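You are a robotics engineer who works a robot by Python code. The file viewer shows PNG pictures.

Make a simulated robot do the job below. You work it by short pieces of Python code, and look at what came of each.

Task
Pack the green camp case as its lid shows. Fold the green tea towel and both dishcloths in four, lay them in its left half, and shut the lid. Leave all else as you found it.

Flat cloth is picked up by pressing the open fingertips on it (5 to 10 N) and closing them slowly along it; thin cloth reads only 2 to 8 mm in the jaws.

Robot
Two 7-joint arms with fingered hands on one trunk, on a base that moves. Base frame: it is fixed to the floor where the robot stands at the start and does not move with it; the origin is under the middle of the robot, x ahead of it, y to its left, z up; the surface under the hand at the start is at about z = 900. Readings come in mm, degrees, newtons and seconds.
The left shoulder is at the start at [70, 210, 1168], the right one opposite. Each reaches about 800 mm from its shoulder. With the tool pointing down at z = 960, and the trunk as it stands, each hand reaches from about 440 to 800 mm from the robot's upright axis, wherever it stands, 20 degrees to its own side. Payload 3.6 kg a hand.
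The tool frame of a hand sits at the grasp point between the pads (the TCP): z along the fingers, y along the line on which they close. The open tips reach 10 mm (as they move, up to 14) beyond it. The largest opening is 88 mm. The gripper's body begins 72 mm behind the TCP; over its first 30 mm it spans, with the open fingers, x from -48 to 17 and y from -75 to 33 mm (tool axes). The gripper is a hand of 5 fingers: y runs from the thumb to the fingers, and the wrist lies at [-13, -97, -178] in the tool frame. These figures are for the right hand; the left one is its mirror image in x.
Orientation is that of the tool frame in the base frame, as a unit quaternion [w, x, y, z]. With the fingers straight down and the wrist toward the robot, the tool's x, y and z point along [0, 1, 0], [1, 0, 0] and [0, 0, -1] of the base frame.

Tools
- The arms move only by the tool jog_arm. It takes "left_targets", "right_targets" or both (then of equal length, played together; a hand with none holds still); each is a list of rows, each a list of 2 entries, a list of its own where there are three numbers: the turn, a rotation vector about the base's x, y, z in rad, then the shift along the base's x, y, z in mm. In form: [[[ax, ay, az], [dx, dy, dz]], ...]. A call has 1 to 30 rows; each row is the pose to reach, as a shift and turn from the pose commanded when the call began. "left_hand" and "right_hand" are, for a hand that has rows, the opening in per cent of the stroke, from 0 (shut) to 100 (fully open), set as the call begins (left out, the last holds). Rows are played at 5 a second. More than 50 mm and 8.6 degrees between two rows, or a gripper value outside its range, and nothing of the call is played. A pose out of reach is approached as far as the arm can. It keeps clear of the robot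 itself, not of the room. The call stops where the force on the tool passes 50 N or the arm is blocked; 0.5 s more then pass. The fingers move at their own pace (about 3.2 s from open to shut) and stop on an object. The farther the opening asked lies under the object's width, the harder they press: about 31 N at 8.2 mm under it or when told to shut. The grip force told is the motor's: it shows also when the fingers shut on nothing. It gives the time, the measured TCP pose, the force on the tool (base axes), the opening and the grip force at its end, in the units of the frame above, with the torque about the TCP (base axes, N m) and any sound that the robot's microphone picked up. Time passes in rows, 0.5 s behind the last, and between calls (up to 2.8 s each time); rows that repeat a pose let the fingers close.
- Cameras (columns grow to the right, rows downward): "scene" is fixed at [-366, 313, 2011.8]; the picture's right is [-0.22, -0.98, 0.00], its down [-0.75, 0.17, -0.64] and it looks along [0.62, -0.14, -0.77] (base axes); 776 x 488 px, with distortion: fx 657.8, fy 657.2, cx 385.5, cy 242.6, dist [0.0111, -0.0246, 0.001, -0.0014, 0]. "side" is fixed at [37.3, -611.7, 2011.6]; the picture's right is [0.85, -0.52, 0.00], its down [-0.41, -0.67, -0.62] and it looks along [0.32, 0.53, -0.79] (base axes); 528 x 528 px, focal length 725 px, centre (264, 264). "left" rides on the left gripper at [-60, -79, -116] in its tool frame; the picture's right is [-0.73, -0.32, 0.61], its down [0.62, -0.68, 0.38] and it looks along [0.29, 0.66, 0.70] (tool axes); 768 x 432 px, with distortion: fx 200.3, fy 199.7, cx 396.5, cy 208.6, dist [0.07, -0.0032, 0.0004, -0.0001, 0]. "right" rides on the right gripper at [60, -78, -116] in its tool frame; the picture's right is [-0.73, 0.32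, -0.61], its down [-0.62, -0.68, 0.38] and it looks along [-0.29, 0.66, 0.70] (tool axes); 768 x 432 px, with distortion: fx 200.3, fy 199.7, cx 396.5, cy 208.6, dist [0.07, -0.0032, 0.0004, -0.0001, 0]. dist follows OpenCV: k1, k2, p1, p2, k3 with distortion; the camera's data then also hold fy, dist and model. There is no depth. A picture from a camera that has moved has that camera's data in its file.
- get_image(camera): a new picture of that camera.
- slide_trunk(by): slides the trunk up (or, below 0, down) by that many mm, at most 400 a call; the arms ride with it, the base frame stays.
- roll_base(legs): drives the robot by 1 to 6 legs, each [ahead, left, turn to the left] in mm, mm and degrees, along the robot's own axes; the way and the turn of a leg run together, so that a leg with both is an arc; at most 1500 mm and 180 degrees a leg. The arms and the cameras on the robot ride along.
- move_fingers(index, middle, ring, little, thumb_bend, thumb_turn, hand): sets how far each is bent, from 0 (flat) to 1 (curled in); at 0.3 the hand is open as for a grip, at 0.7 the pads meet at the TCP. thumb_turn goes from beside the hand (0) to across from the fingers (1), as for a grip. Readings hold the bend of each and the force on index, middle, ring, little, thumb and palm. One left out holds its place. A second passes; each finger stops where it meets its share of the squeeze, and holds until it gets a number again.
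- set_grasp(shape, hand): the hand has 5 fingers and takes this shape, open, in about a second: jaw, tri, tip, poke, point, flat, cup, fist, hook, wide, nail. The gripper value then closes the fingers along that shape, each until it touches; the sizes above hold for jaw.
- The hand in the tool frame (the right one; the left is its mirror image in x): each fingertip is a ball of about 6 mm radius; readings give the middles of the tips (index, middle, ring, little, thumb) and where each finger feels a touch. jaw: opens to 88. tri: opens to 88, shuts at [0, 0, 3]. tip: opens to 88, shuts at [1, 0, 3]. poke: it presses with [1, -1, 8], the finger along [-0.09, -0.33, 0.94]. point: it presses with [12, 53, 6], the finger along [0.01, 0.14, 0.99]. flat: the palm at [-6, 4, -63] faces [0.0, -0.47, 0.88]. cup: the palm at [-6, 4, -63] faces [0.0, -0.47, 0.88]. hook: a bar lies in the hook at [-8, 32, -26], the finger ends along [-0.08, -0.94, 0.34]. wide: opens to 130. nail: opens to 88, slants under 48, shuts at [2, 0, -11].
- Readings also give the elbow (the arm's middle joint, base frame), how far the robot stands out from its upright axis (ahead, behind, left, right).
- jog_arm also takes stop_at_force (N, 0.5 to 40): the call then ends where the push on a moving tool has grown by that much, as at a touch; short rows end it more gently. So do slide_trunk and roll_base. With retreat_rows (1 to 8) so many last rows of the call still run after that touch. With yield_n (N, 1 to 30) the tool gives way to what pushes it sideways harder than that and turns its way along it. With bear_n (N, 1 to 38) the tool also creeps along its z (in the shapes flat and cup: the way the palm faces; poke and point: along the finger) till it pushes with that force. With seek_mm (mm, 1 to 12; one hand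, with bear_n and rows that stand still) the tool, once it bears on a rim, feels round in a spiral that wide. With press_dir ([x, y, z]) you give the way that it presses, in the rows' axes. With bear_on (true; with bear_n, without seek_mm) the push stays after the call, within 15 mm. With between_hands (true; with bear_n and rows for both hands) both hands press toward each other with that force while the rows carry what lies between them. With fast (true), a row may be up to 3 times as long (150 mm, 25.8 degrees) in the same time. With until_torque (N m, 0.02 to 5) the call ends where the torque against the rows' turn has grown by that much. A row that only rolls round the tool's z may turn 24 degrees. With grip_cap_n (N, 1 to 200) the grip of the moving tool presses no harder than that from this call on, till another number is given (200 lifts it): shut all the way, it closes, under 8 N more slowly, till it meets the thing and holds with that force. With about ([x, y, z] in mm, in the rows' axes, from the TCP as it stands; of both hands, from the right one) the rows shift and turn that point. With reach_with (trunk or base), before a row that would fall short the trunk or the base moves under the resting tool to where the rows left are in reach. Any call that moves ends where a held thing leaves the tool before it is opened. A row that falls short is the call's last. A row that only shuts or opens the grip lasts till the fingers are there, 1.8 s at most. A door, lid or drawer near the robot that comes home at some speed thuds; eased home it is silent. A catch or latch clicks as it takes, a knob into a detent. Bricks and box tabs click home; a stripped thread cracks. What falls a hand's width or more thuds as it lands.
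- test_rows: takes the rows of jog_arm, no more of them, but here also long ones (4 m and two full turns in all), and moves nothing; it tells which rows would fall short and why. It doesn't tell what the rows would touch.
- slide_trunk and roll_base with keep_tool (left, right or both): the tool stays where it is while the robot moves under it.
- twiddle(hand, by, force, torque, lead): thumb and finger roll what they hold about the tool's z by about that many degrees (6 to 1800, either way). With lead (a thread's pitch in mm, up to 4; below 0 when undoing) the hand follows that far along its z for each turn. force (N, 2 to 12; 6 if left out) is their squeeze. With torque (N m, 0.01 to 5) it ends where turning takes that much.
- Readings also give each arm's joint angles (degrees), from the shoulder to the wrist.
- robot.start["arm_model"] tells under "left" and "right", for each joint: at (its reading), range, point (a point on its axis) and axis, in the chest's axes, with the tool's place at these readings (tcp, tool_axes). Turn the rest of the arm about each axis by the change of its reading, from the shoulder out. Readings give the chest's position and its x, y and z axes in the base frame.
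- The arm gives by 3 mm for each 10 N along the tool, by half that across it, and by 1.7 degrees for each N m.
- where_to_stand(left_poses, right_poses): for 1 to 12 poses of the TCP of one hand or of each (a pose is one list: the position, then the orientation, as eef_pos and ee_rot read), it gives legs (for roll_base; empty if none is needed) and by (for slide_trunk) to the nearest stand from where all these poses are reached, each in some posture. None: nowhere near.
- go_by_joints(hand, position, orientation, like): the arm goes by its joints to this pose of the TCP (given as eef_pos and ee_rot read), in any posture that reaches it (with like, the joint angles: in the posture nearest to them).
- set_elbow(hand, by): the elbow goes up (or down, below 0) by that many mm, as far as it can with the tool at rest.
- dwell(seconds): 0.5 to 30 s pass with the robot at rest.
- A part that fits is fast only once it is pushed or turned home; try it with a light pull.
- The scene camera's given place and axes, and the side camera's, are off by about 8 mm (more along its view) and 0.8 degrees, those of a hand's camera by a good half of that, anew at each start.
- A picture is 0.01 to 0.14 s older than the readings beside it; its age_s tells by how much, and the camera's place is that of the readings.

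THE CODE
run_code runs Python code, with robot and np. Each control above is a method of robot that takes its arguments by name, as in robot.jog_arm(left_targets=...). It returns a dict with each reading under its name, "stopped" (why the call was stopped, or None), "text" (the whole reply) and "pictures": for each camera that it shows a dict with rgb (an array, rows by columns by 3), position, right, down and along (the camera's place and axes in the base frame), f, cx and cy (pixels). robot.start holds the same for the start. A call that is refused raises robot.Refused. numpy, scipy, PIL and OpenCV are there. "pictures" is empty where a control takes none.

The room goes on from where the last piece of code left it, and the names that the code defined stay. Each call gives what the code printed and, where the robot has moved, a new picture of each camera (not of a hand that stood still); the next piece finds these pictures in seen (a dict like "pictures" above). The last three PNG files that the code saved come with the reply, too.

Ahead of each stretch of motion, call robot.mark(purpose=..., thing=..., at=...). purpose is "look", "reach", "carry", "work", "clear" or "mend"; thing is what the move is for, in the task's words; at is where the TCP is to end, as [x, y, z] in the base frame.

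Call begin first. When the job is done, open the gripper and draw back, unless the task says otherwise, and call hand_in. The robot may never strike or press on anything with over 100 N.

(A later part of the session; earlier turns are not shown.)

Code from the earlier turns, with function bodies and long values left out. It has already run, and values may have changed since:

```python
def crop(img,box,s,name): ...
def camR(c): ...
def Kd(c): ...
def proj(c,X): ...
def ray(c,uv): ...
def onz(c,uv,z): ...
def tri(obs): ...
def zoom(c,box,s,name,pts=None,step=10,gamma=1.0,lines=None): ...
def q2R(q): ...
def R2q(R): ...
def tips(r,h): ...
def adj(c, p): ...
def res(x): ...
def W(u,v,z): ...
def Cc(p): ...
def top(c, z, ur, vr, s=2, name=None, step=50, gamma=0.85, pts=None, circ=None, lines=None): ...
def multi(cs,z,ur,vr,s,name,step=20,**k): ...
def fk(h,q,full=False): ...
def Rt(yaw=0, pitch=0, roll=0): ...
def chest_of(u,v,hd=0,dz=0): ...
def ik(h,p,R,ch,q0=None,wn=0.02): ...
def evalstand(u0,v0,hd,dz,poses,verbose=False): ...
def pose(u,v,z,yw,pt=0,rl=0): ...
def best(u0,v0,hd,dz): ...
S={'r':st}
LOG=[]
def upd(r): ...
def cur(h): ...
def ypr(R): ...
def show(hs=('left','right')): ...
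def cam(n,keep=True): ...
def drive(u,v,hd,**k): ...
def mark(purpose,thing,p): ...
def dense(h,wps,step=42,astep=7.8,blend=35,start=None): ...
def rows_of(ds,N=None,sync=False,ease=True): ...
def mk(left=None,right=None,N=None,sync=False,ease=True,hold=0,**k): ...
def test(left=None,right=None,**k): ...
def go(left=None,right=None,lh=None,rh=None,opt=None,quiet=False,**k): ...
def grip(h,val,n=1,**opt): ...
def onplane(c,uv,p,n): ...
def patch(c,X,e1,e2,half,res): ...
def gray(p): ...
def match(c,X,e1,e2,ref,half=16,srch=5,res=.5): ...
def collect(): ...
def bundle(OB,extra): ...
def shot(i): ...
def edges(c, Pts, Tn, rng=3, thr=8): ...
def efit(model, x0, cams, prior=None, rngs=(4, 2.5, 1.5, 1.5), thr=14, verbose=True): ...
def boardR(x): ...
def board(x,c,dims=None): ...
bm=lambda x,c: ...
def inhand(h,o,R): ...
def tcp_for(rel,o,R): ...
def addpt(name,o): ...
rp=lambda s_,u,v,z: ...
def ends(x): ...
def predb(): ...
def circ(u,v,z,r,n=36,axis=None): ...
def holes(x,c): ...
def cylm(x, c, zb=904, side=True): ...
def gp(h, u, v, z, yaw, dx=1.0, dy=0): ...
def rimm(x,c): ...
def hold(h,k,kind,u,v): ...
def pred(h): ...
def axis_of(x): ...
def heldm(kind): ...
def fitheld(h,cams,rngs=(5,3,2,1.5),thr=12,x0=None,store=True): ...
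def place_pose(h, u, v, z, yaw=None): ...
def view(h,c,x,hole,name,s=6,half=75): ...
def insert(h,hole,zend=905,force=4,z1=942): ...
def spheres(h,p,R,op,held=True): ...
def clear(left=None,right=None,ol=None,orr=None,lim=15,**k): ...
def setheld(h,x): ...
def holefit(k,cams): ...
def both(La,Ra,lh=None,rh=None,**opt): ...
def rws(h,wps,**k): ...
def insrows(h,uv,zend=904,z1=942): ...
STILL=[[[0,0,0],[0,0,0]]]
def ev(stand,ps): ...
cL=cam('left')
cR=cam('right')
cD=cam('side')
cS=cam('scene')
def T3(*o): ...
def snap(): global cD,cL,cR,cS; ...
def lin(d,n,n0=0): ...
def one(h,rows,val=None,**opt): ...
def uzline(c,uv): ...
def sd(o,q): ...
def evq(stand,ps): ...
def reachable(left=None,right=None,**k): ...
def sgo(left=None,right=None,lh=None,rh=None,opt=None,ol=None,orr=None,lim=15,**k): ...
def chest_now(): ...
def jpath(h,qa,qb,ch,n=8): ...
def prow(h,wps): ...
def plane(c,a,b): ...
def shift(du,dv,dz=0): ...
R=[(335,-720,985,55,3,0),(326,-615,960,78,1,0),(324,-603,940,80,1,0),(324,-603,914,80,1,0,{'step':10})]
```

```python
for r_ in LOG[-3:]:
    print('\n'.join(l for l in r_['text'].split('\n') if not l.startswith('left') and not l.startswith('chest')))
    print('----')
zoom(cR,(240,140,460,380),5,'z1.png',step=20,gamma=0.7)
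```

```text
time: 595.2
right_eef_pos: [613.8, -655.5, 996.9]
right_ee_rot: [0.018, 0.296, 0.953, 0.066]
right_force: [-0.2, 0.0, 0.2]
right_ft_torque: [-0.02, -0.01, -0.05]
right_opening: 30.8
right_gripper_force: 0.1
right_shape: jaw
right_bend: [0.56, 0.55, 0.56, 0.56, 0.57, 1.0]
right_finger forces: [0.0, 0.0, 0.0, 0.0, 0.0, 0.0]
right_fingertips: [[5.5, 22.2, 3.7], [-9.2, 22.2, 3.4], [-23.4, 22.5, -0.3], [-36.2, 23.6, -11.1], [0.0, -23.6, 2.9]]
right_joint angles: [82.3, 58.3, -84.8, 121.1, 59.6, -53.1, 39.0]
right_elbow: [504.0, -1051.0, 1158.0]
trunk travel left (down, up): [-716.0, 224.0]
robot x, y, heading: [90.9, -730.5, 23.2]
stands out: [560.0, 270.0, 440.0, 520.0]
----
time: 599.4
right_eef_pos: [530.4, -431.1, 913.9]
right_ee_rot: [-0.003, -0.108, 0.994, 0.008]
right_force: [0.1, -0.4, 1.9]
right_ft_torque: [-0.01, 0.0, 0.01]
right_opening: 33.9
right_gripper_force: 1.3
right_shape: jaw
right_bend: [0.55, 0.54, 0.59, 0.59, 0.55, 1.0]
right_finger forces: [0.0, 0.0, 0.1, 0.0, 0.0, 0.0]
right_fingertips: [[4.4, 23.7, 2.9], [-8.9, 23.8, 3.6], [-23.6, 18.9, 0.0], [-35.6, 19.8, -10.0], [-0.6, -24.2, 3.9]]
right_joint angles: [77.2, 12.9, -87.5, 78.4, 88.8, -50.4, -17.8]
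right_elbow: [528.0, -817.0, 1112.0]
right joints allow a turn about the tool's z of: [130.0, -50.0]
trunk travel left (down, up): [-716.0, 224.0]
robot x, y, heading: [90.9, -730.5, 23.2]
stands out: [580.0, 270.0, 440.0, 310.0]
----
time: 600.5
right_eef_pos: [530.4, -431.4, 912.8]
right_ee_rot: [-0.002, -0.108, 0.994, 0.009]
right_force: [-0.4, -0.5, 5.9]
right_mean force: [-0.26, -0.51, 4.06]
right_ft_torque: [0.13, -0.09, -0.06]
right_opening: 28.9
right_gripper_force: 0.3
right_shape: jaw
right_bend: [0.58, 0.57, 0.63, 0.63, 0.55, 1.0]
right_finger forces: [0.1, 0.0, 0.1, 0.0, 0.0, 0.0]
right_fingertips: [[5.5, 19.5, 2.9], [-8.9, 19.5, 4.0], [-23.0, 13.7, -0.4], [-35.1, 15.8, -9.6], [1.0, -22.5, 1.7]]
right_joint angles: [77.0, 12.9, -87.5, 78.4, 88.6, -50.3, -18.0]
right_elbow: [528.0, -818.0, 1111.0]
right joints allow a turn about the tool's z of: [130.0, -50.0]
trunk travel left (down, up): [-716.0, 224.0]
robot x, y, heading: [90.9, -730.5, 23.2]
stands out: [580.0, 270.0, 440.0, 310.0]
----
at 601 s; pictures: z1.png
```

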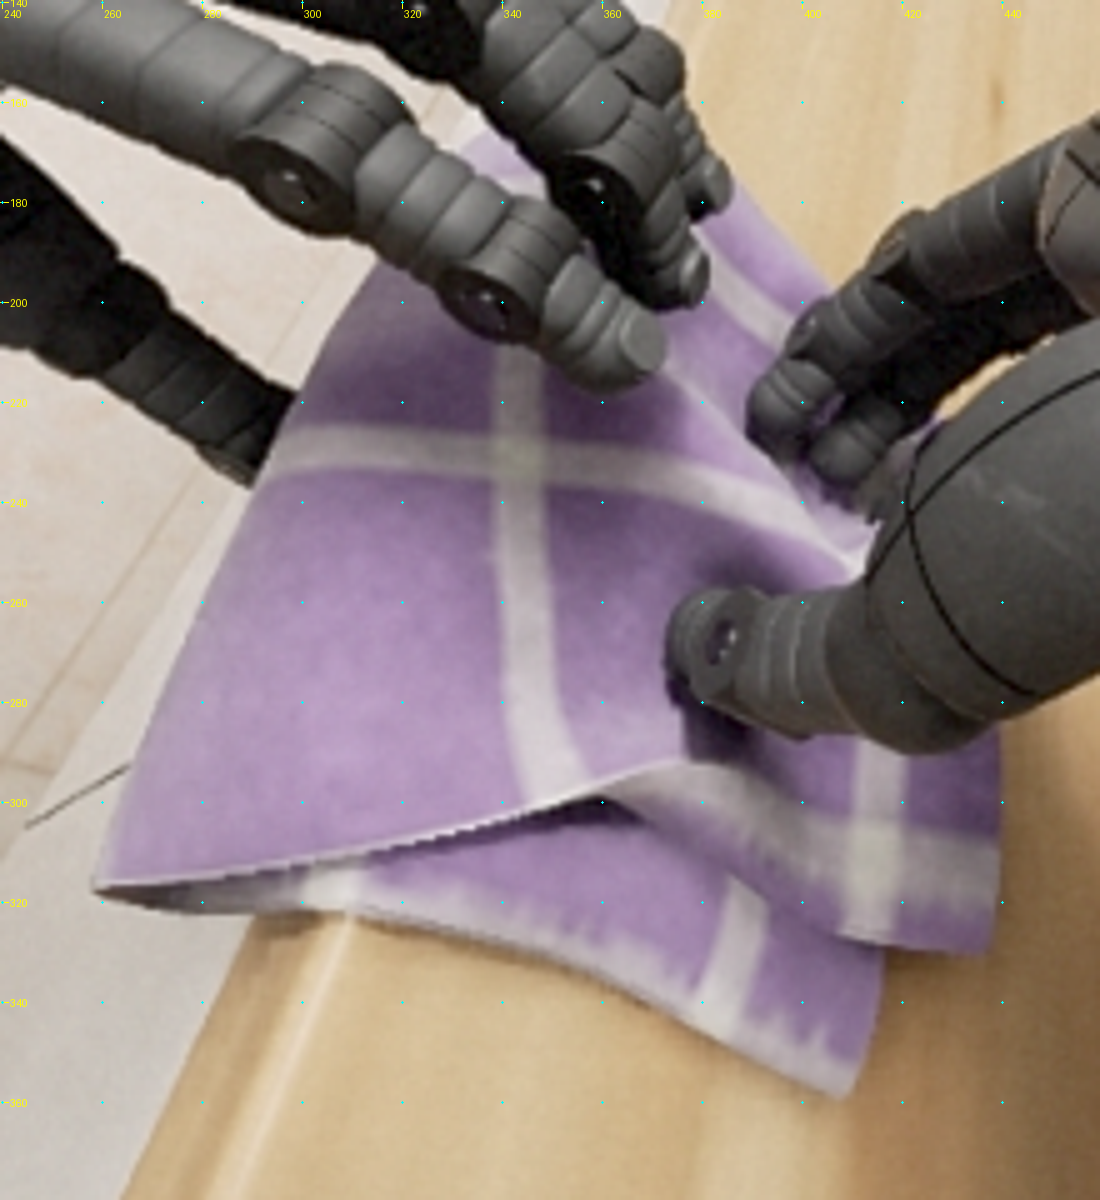

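```python
mark('mend','purple dishcloth',(324,-603,913))
one('right',STILL*4,val=70)
snap()
multi([cS,cD,cR],910,(220,420),(-700,-500),3,'m.png',step=20)
print(Cc(tips(S['r'],'right')))
```

```text
t 603.0 stopped None base [-196.8 -709.2] 0.6 chest z 1178.4 []
  left [ 276.7 -602.4  895.7] [-7.3 87.8 -2.7] F [-1.4 -3.6 -4.4] T [-0.35, -0.46, 0.56] open 70.6 grip 0.2 ff [0.0, 0.1, 0.1, 0.0, 0.0, 0.0] q [9.0, 34.0, -58.0, 97.0, -116.0, -66.0, 134.0] elb [ -75. -350.  915.]
  right [ 323.7 -601.6  913. ] [79.8  1.1  0.1] F [ 0.3 -0.4  1.6] T [0.07, 0.01, 0.01] open 29.6 grip 1.8 ff [0.0, 0.0, 0.0, 0.0, 0.1, 0.0] q [77.0, 13.0, -88.0, 78.0, 89.0, -50.0, -18.0] elb [ 173. -957. 1111.]
[[ 323.5 -582.8  910.1]
 [ 336.4 -581.6  910.1]
 [ 348.8 -589.1  913.1]
 [ 363.1 -589.9  923.1]
 [ 320.8 -616.4  909.6]]
at 603 s; pictures: scene, side, m.png
```

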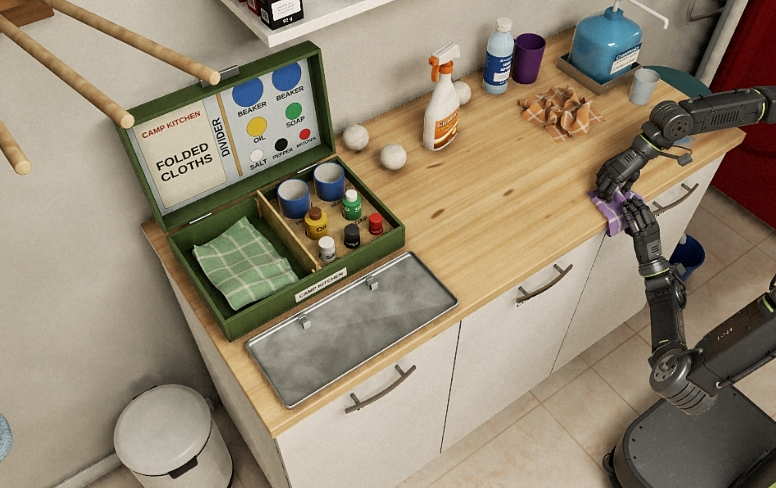

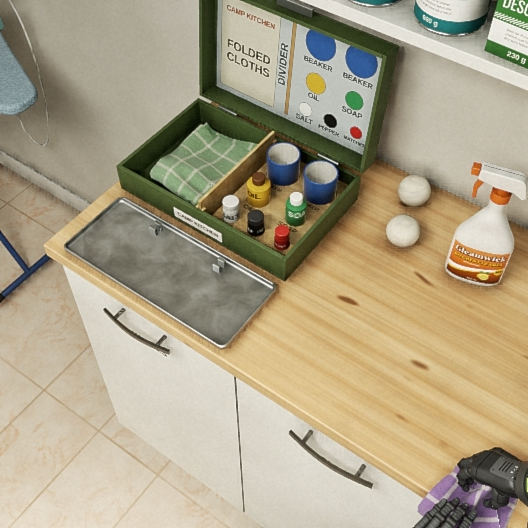

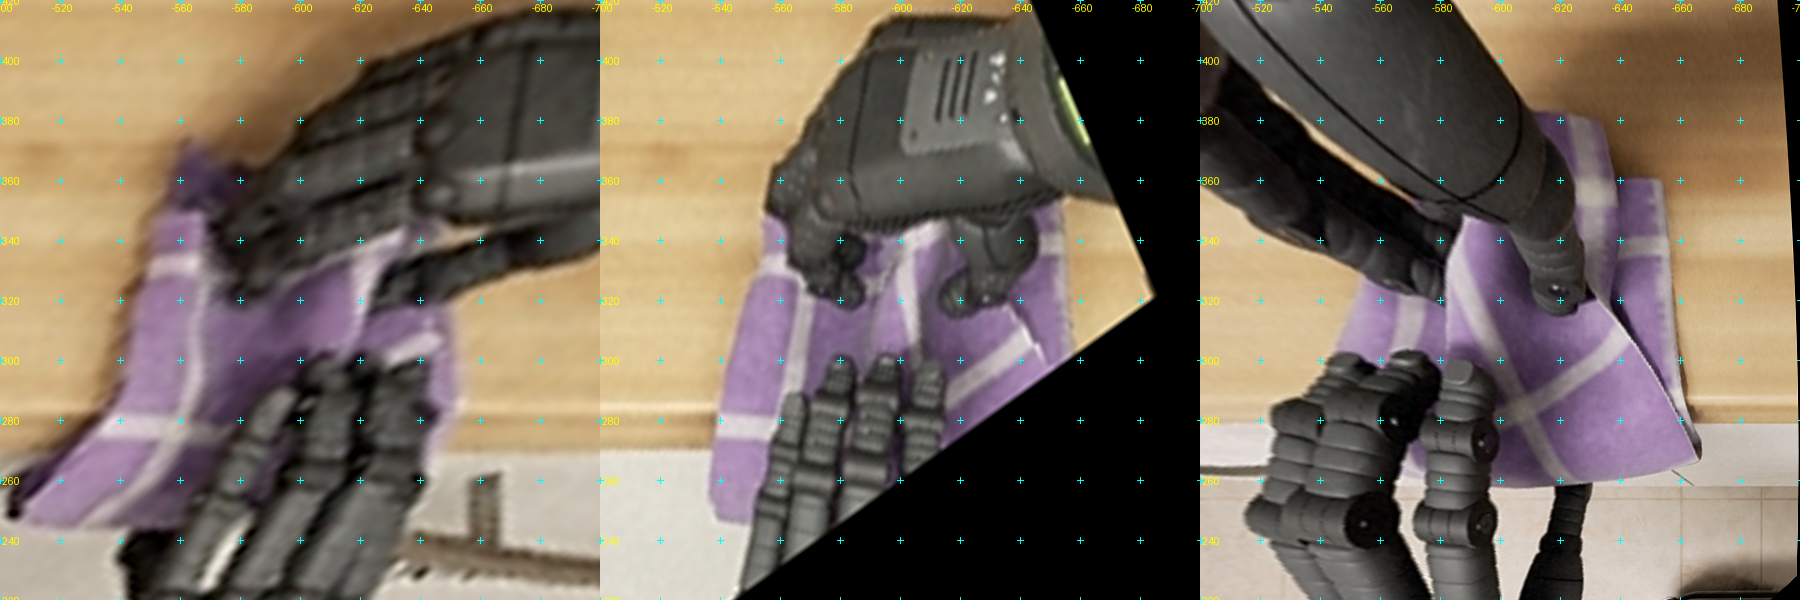

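```python
one('right',[shift(0,0,0.5)]*9,val=100)
snap()
multi([cS,cD,cR],910,(220,420),(-700,-500),3,'m.png',step=20)
print(Cc(tips(S['r'],'right')))
```

```text
t 610.2 stopped None base [-196.8 -709.3] 0.6 chest z 1178.4 []
  left [ 276.8 -602.5  895.7] [-7.3 87.8 -2.7] F [-1.5 -3.4 -4.2] T [-0.33, -0.43, 0.53] open 70.6 grip 0.0 ff [0.0, 0.0, 0.0, 0.1, 0.0, 0.0] q [9.0, 34.0, -58.0, 97.0, -116.0, -66.0, 134.0] elb [ -75. -350.  915.]
  right [ 323.8 -602.2  911.8] [79.9  1.3  0.1] F [-0.6 -0.9  2.7] T [0.29, -0.09, -0.01] open 82.3 grip 0.0 ff [0.1, 0.1, 0.0, 0.1, 0.0, 0.1] q [77.0, 13.0, -87.0, 78.0, 89.0, -50.0, -18.0] elb [ 172. -958. 1110.]
[[ 327.9 -553.1  911.4]
 [ 341.3 -554.2  909.5]
 [ 355.3 -557.   912.9]
 [ 367.4 -561.9  929. ]
 [ 315.1 -651.1  909.6]]
at 610 s; pictures: scene, right, side, m.png
```

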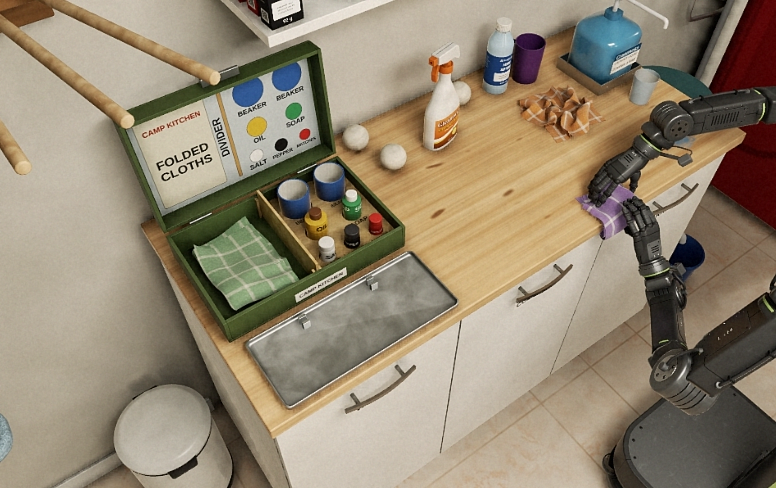

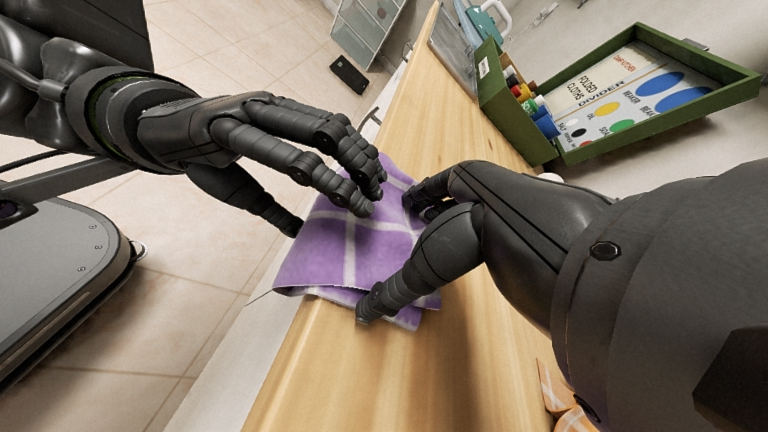

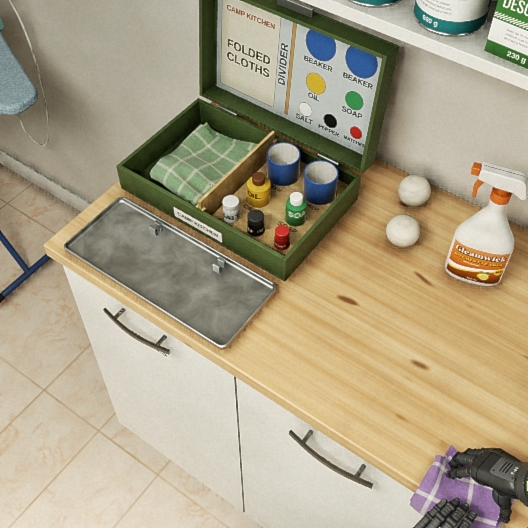

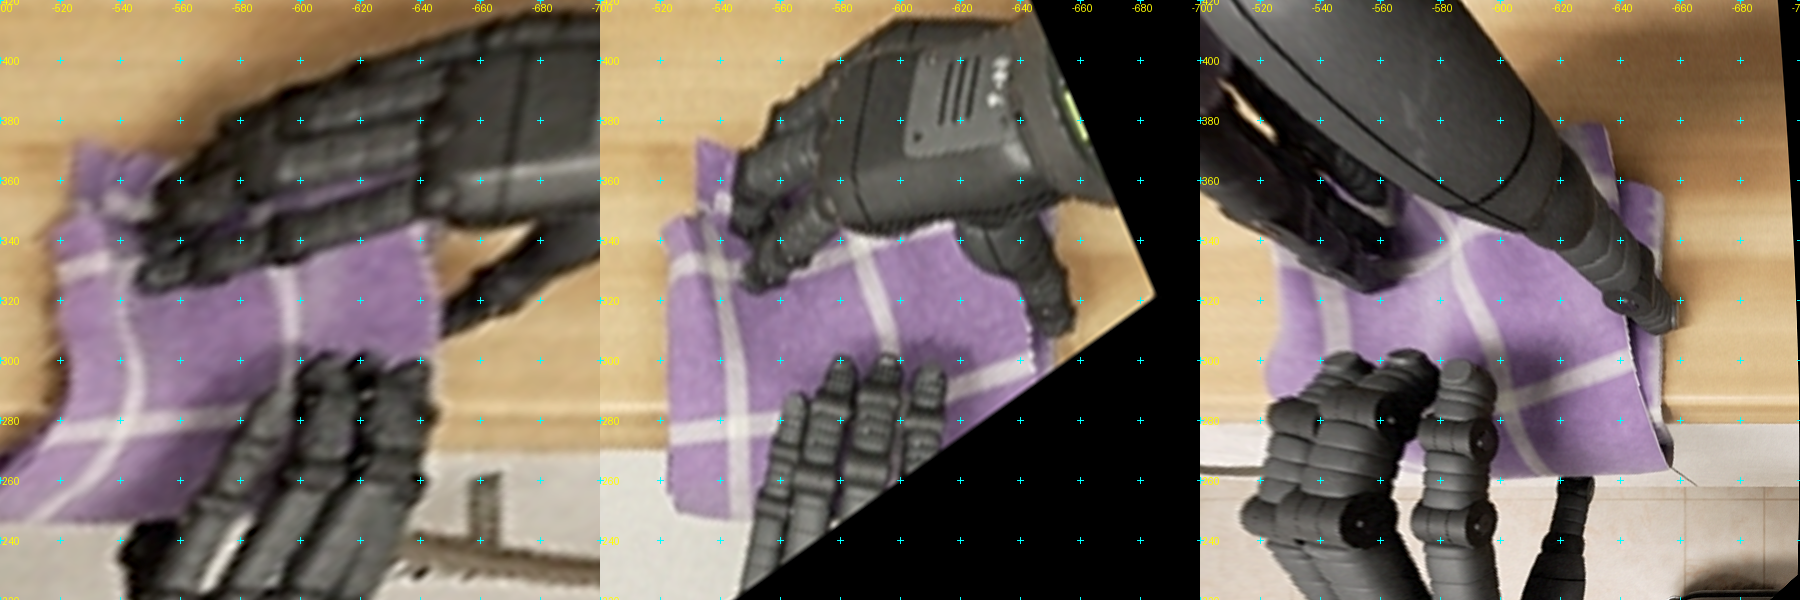

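```python
mark('mend','purple dishcloth',(350,-603,912))
one('right',[shift(0,0)]*2+[shift(x_,0) for x_ in (3,9,16,22,26)],bear_n=6)
mark('reach','purple dishcloth',(275,-587,920))
sgo(left=[(275,-587,920,-10,88,0)],lh=45,step=7)
snap()
multi([cS,cD,cR],910,(220,420),(-700,-500),3,'m.png',step=20)
zoom(cL,(300,160,600,380),4,'z1.png',step=20,gamma=0.7)
print(Cc(tips(S['r'],'left')))
```

```text
t 612.2 stopped None base [-196.8 -709.3] 0.6 chest z 1178.4 []
  left [ 276.5 -602.5  895.8] [-7.3 87.8 -2.7] F [-1.3 -3.2 -4.1] T [-0.31, -0.42, 0.51] open 70.6 grip 0.0 ff [0.0, 0.1, 0.0, 0.1, 0.0, 0.1] q [9.0, 34.0, -58.0, 97.0, -116.0, -66.0, 134.0] elb [ -75. -350.  915.]
  right [ 349.8 -601.6  911. ] [80.1  1.4 -0.2] F [-1.6  0.7  4.7] T [0.18, -0.11, 0.06] open 82.3 grip 0.0 ff [0.0, 0.0, 0.0, 0.0, 0.0, 0.0] q [76.0, 10.0, -85.0, 70.0, 92.0, -52.0, -26.0] elb [ 173. -942. 1107.]
6 rows; hands apart 52 {}
every row is in reach
t 614.4 stopped None base [-196.8 -709.3] 0.6 chest z 1178.4 []
  left [ 275.4 -587.1  920.1] [-16.3  88.4   6.3] F [-1.  -3.9 -4.7] T [-0.39, -0.52, 0.56] open 39.8 grip 0.0 ff [0.0, 0.1, 0.0, 0.0, 0.0, 0.1] q [8.0, 38.0, -57.0, 102.0, -114.0, -64.0, 133.0] elb [ -78. -331.  925.]
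[[ 278.  -592.6  946. ]
 [ 281.3 -578.8  945.7]
 [ 279.9 -564.2  945.5]
 [ 272.6 -550.9  948.3]
 [ 277.3 -587.6  893.8]]
at 614 s; pictures: scene, right, left, side, m.png, z1.png
```

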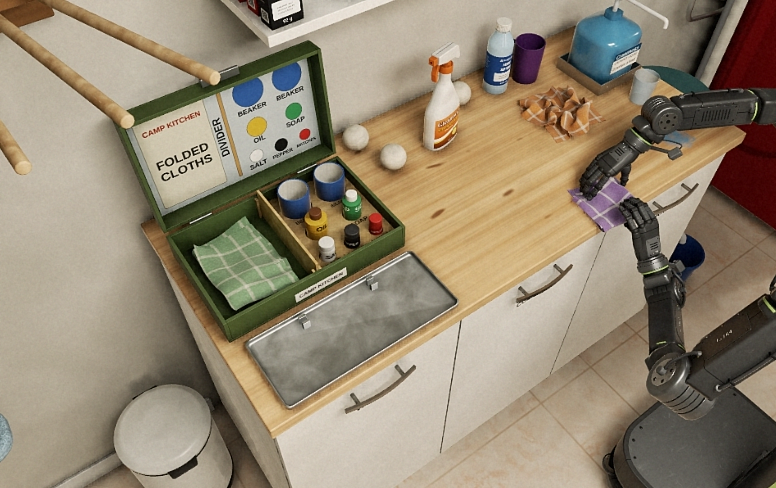

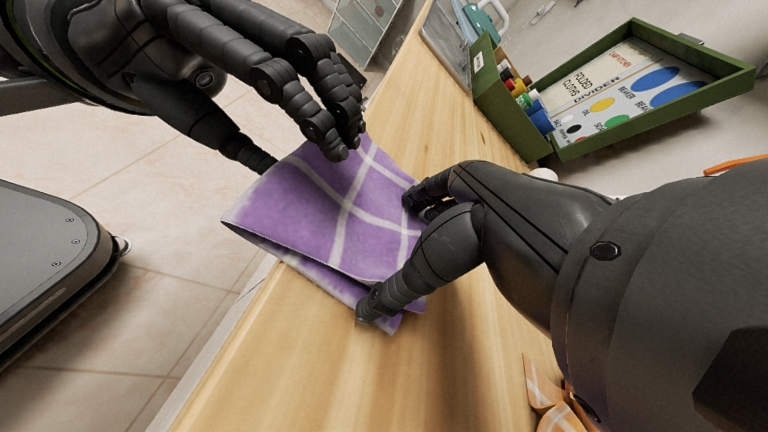

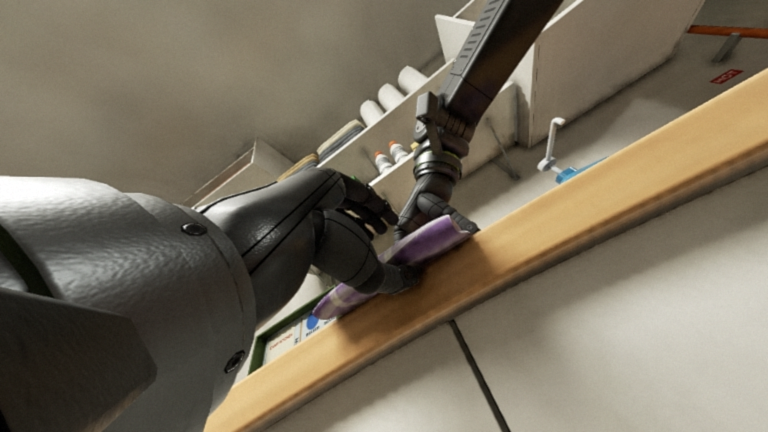

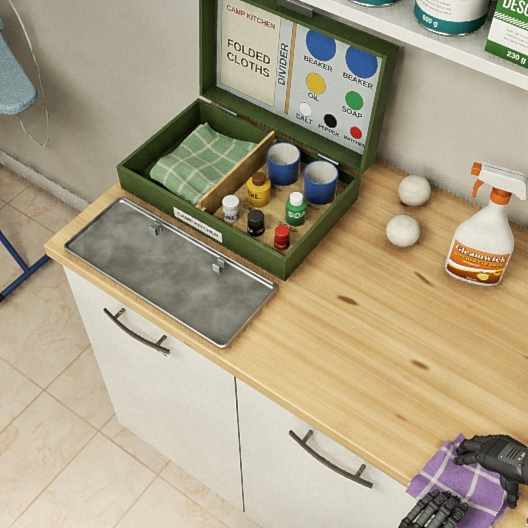

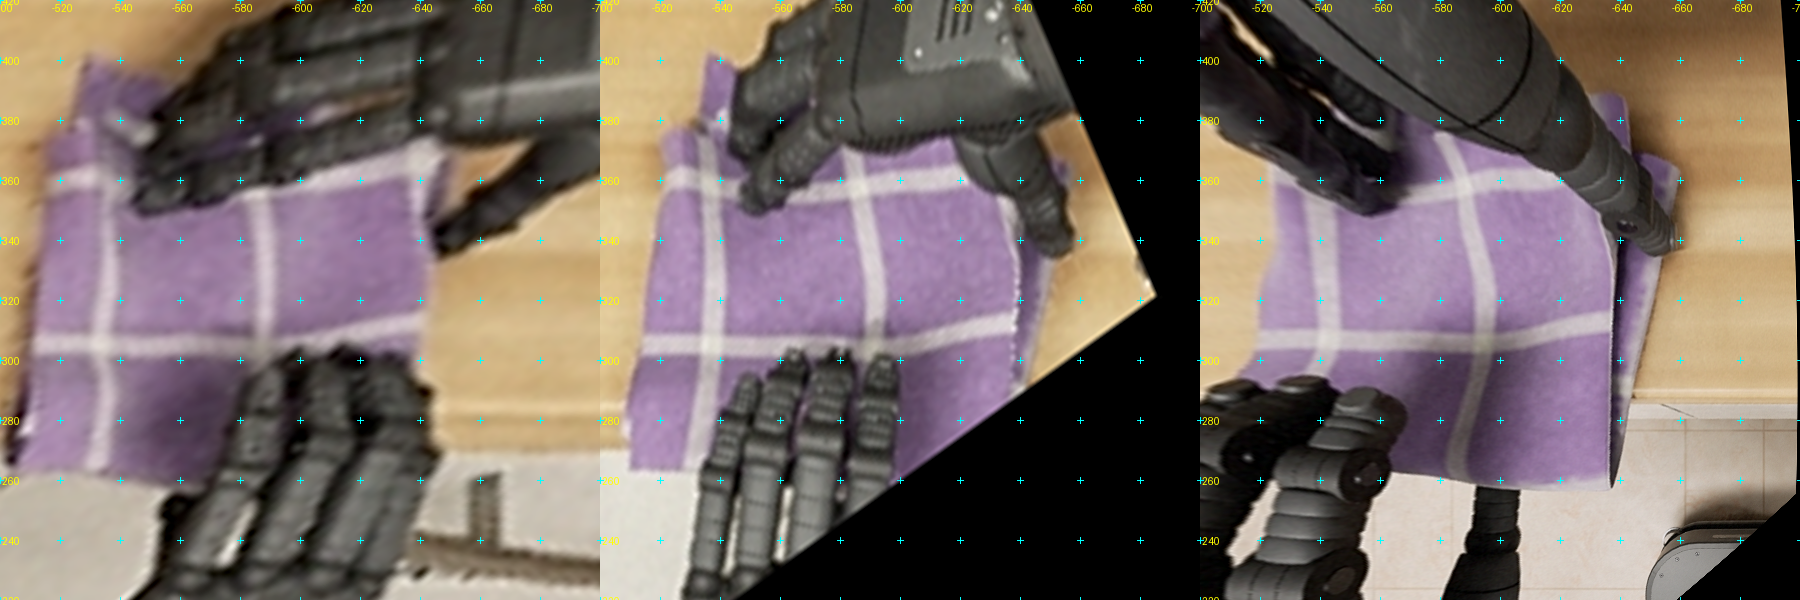

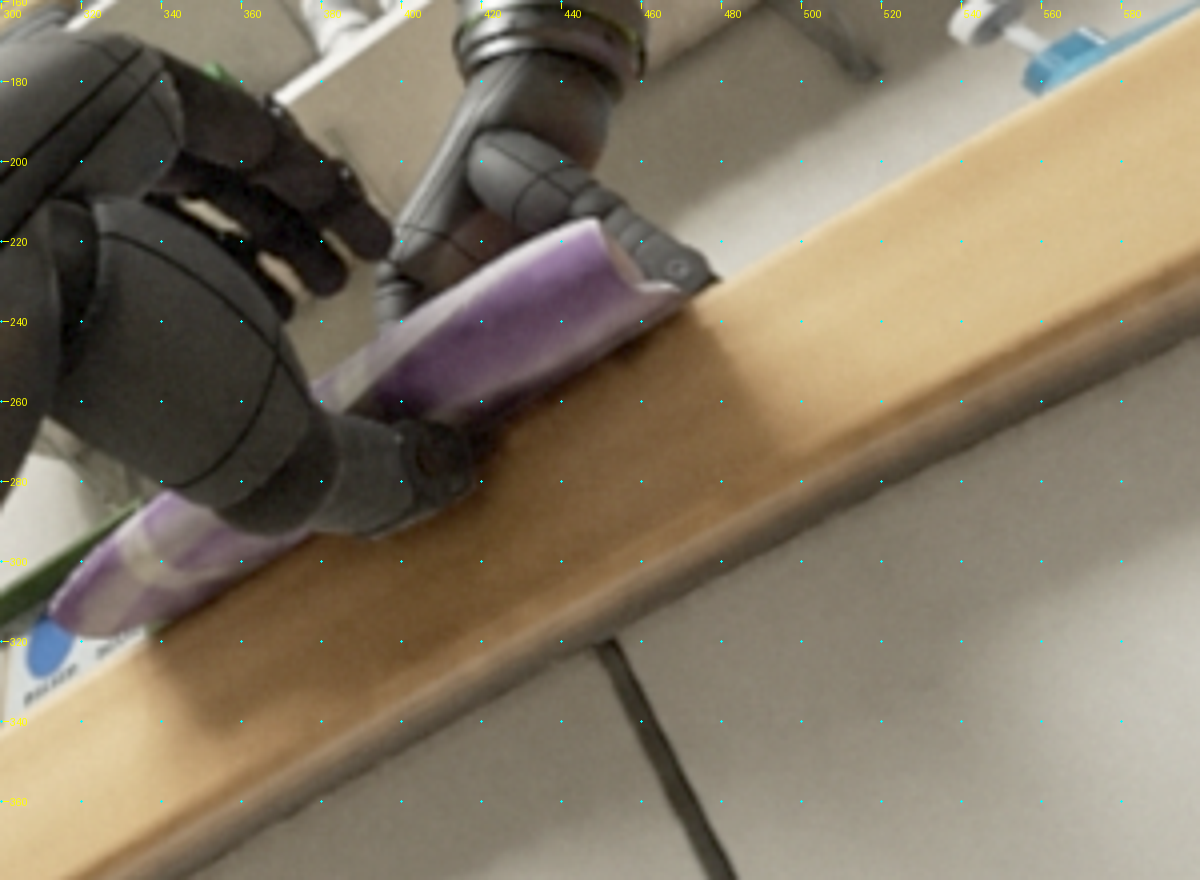

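```python
mark('carry','purple dishcloth',(334,-609,912))
one('right',[shift(-16*s_,-7*s_) for s_ in (0.1,0.35,0.65,0.9,1)],bear_n=6)
snap()
zoom(cL,(300,160,600,380),4,'z1.png',step=20,gamma=0.7)
multi([cS,cD,cR],910,(220,420),(-700,-500),3,'m.png',step=20)
```

```text
t 615.8 stopped None base [-196.8 -709.2] 0.6 chest z 1178.5 []
  left [ 275.9 -587.9  920.3] [-16.3  88.4   6.3] F [-1.1 -3.9 -4.6] T [-0.38, -0.49, 0.55] open 39.8 grip 0.1 ff [0.0, 0.0, 0.1, 0.0, 0.1, 0.1] q [8.0, 37.0, -57.0, 102.0, -114.0, -64.0, 133.0] elb [ -79. -332.  925.]
  right [ 335.4 -608.5  910.6] [79.9  1.5 -0.3] F [1.6 1.1 6.6] T [0.32, -0.15, -0.09] open 82.3 grip 0.1 ff [0.0, 0.1, 0.1, 0.1, 0.0, 0.1] q [76.0, 13.0, -86.0, 76.0, 89.0, -51.0, -21.0] elb [ 172. -959. 1107.]
at 616 s; pictures: scene, right, side, z1.png, m.png
```

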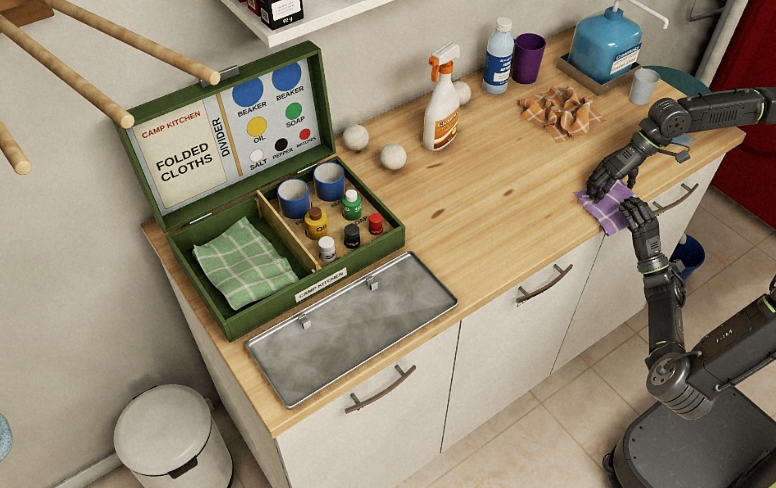

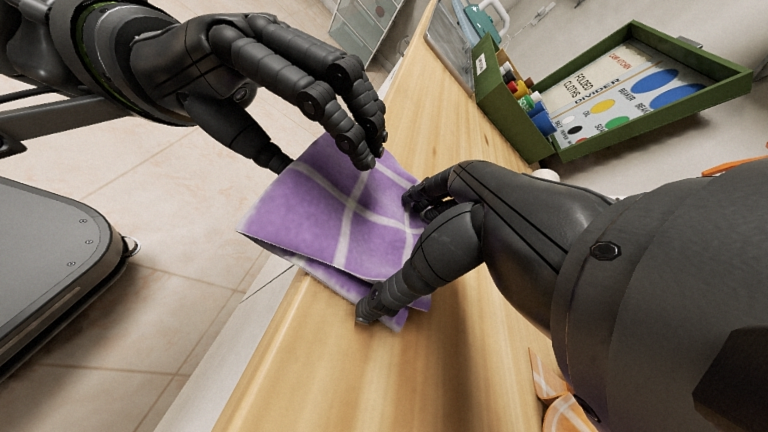

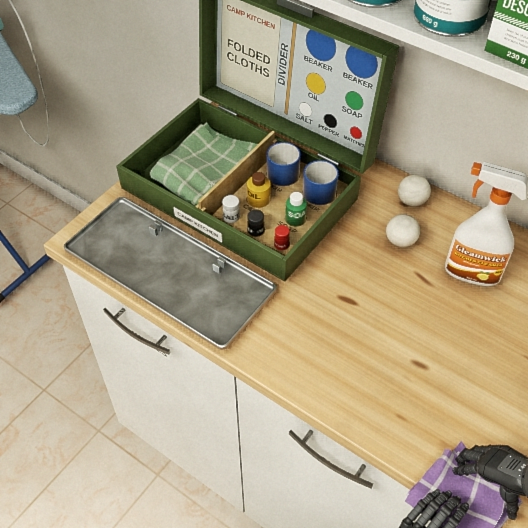

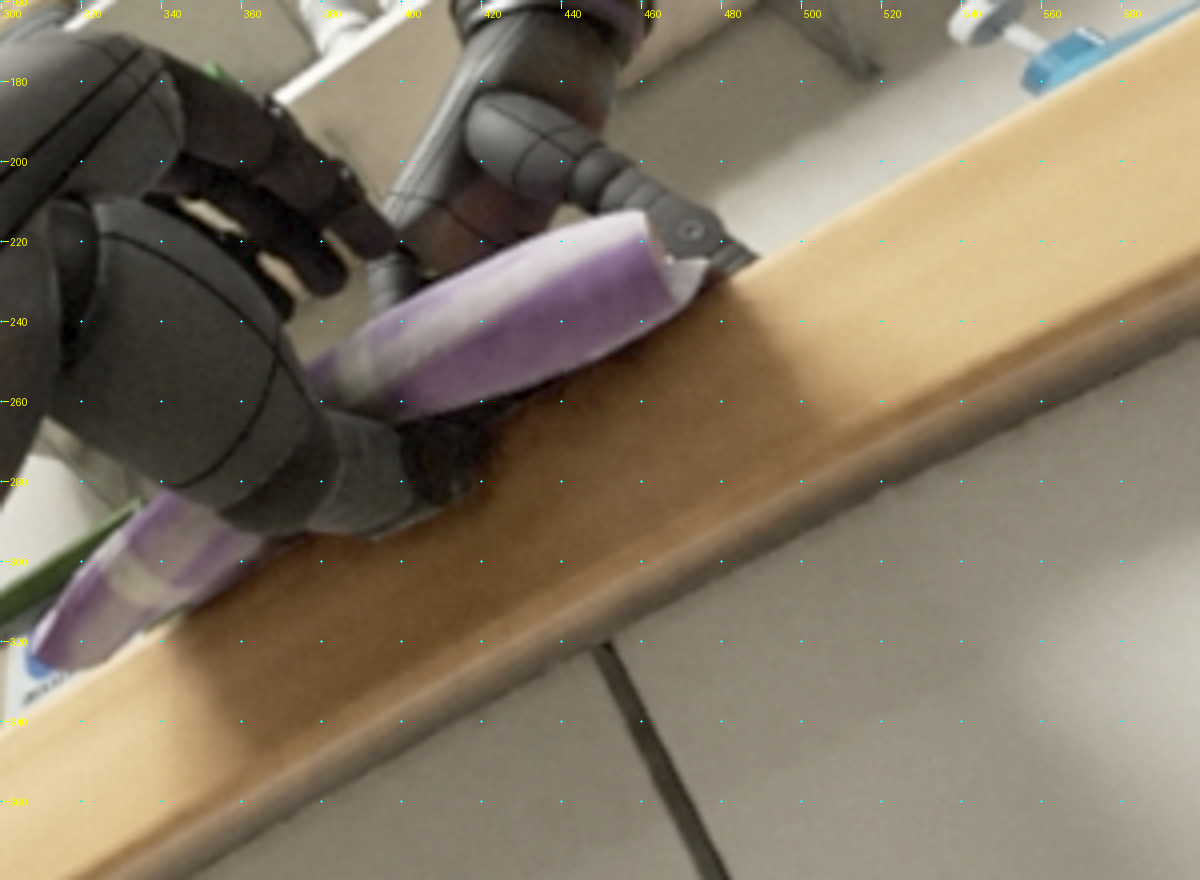

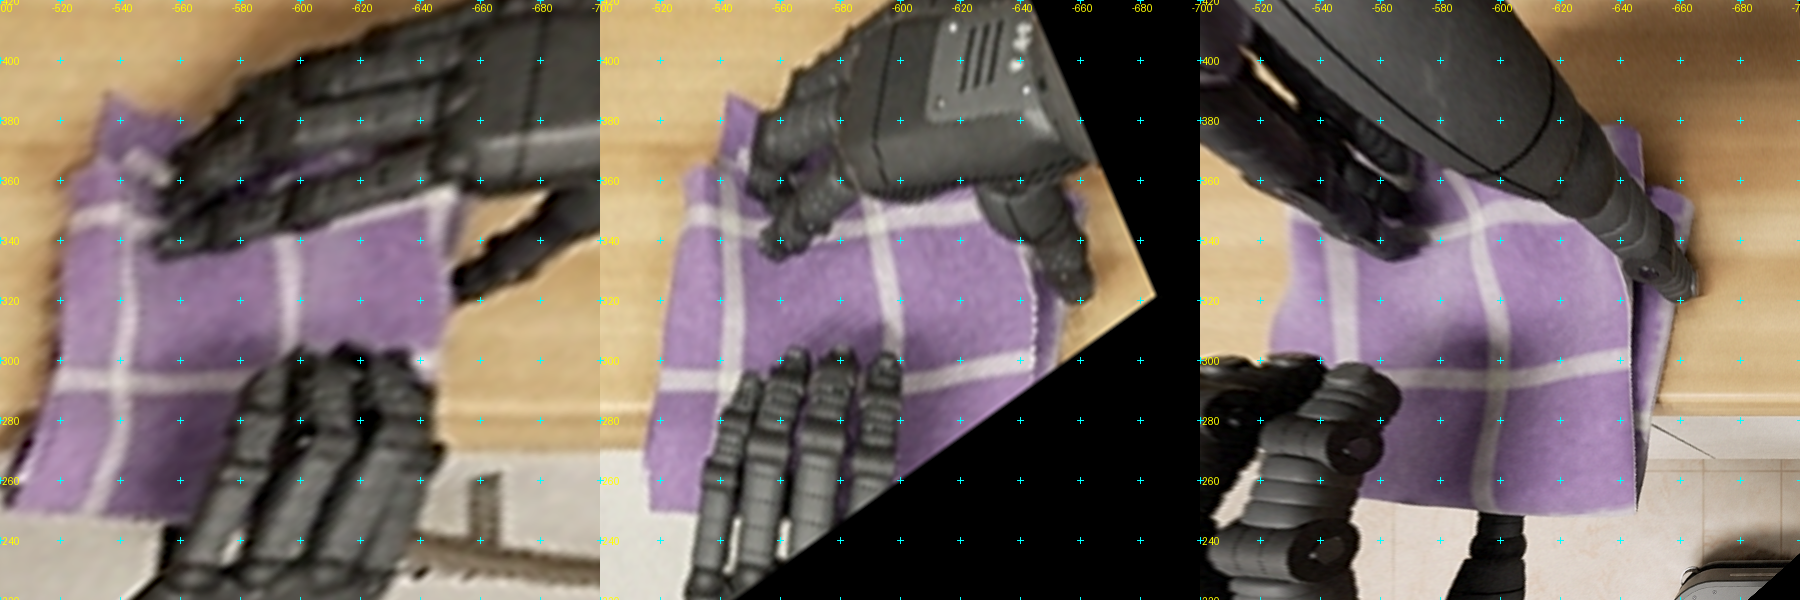

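```python
mark('reach','purple dishcloth',(276,-587,913))
one('left',lin((0,0,-7),6)+[lin((0,0,-7),6)[-1]]*2,val=0,grip_cap_n=16)
print(Cc(tips(S['r'],'left')))
mark('carry','purple dishcloth',(330,-570,1075))
R=[(338,-612,945,79,1,0),(335,-720,1010,60,6,0),(300,-830,1050,42,15,0),(270,-880,1075,33,22,0)]
L=[(276,-587,916,-10,88,0),(285,-587,950,0,72,-10),(315,-580,1020,0,44,-8),(335,-570,1075,4,20,-4)]
if S['r']['left_gripper_force']>12: sgo(left=L,right=R,sync=True,step=24)
snap()
zoom(cL,(280,120,600,432),3,'z1.png',step=20,gamma=0.7)
zoom(cR,(100,0,450,260),3,'z2.png',step=20,gamma=0.7)
zoom(cS,(570,90,720,240),7,'z3.png',step=20,gamma=0.8)
```

```text
t 617.9 stopped None base [-196.8 -709.3] 0.6 chest z 1178.5 []
  left [ 276.  -587.9  913.1] [-16.3  88.4   6.3] F [-1.9 -3.  -4.1] T [-0.3, -0.4, 0.49] open 0.0 grip 16.1 ff [0.0, 0.1, 0.1, 0.1, 0.0, 0.0] q [8.0, 37.0, -57.0, 101.0, -115.0, -65.0, 134.0] elb [ -78. -335.  924.]
  right [ 335.3 -608.6  911.2] [79.8  1.7 -0.3] F [2.3 0.6 7. ] T [0.42, -0.13, -0.09] open 82.7 grip 0.0 ff [0.0, 0.0, 0.1, 0.0, 0.1, 0.2] q [76.0, 13.0, -86.0, 76.0, 89.0, -51.0, -21.0] elb [ 171. -960. 1107.]
[[ 280.3 -593.4  916.4]
 [ 282.6 -579.9  916.2]
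 [ 280.8 -565.3  912.4]
 [ 272.8 -551.6  912.6]
 [ 278.  -588.3  903.9]]
17 rows; hands apart 49 {}
every row is in reach
t 623.1 stopped None base [-196.8 -709.3] 0.6 chest z 1179.4 []
  left [ 335.1 -571.1 1075. ] [ 4.1 19.9 -3.8] F [-0.6 -1.3 -1.4] T [0.12, -0.21, 0.15] open 0.0 grip 16.1 ff [0.1, 0.0, 0.0, 0.0, 0.0, 0.0] q [94.0, 50.0, -88.0, 128.0, 39.0, -81.0, 85.0] elb [  86. -281. 1194.]
  right [ 268.8 -881.6 1071.4] [33.6 21.   0.1] F [-1.1  0.2 -0.2] T [0.01, -0.1, -0.14] open 82.7 grip 0.1 ff [0.0, 0.0, 0.0, 0.0, 0.0, 0.1] q [81.0, 77.0, -75.0, 136.0, 62.0, -45.0, 38.0] elb [  -27. -1213.  1173.]
at 624 s; pictures: scene, right, left, side, z1.png, z2.png, z3.png
```

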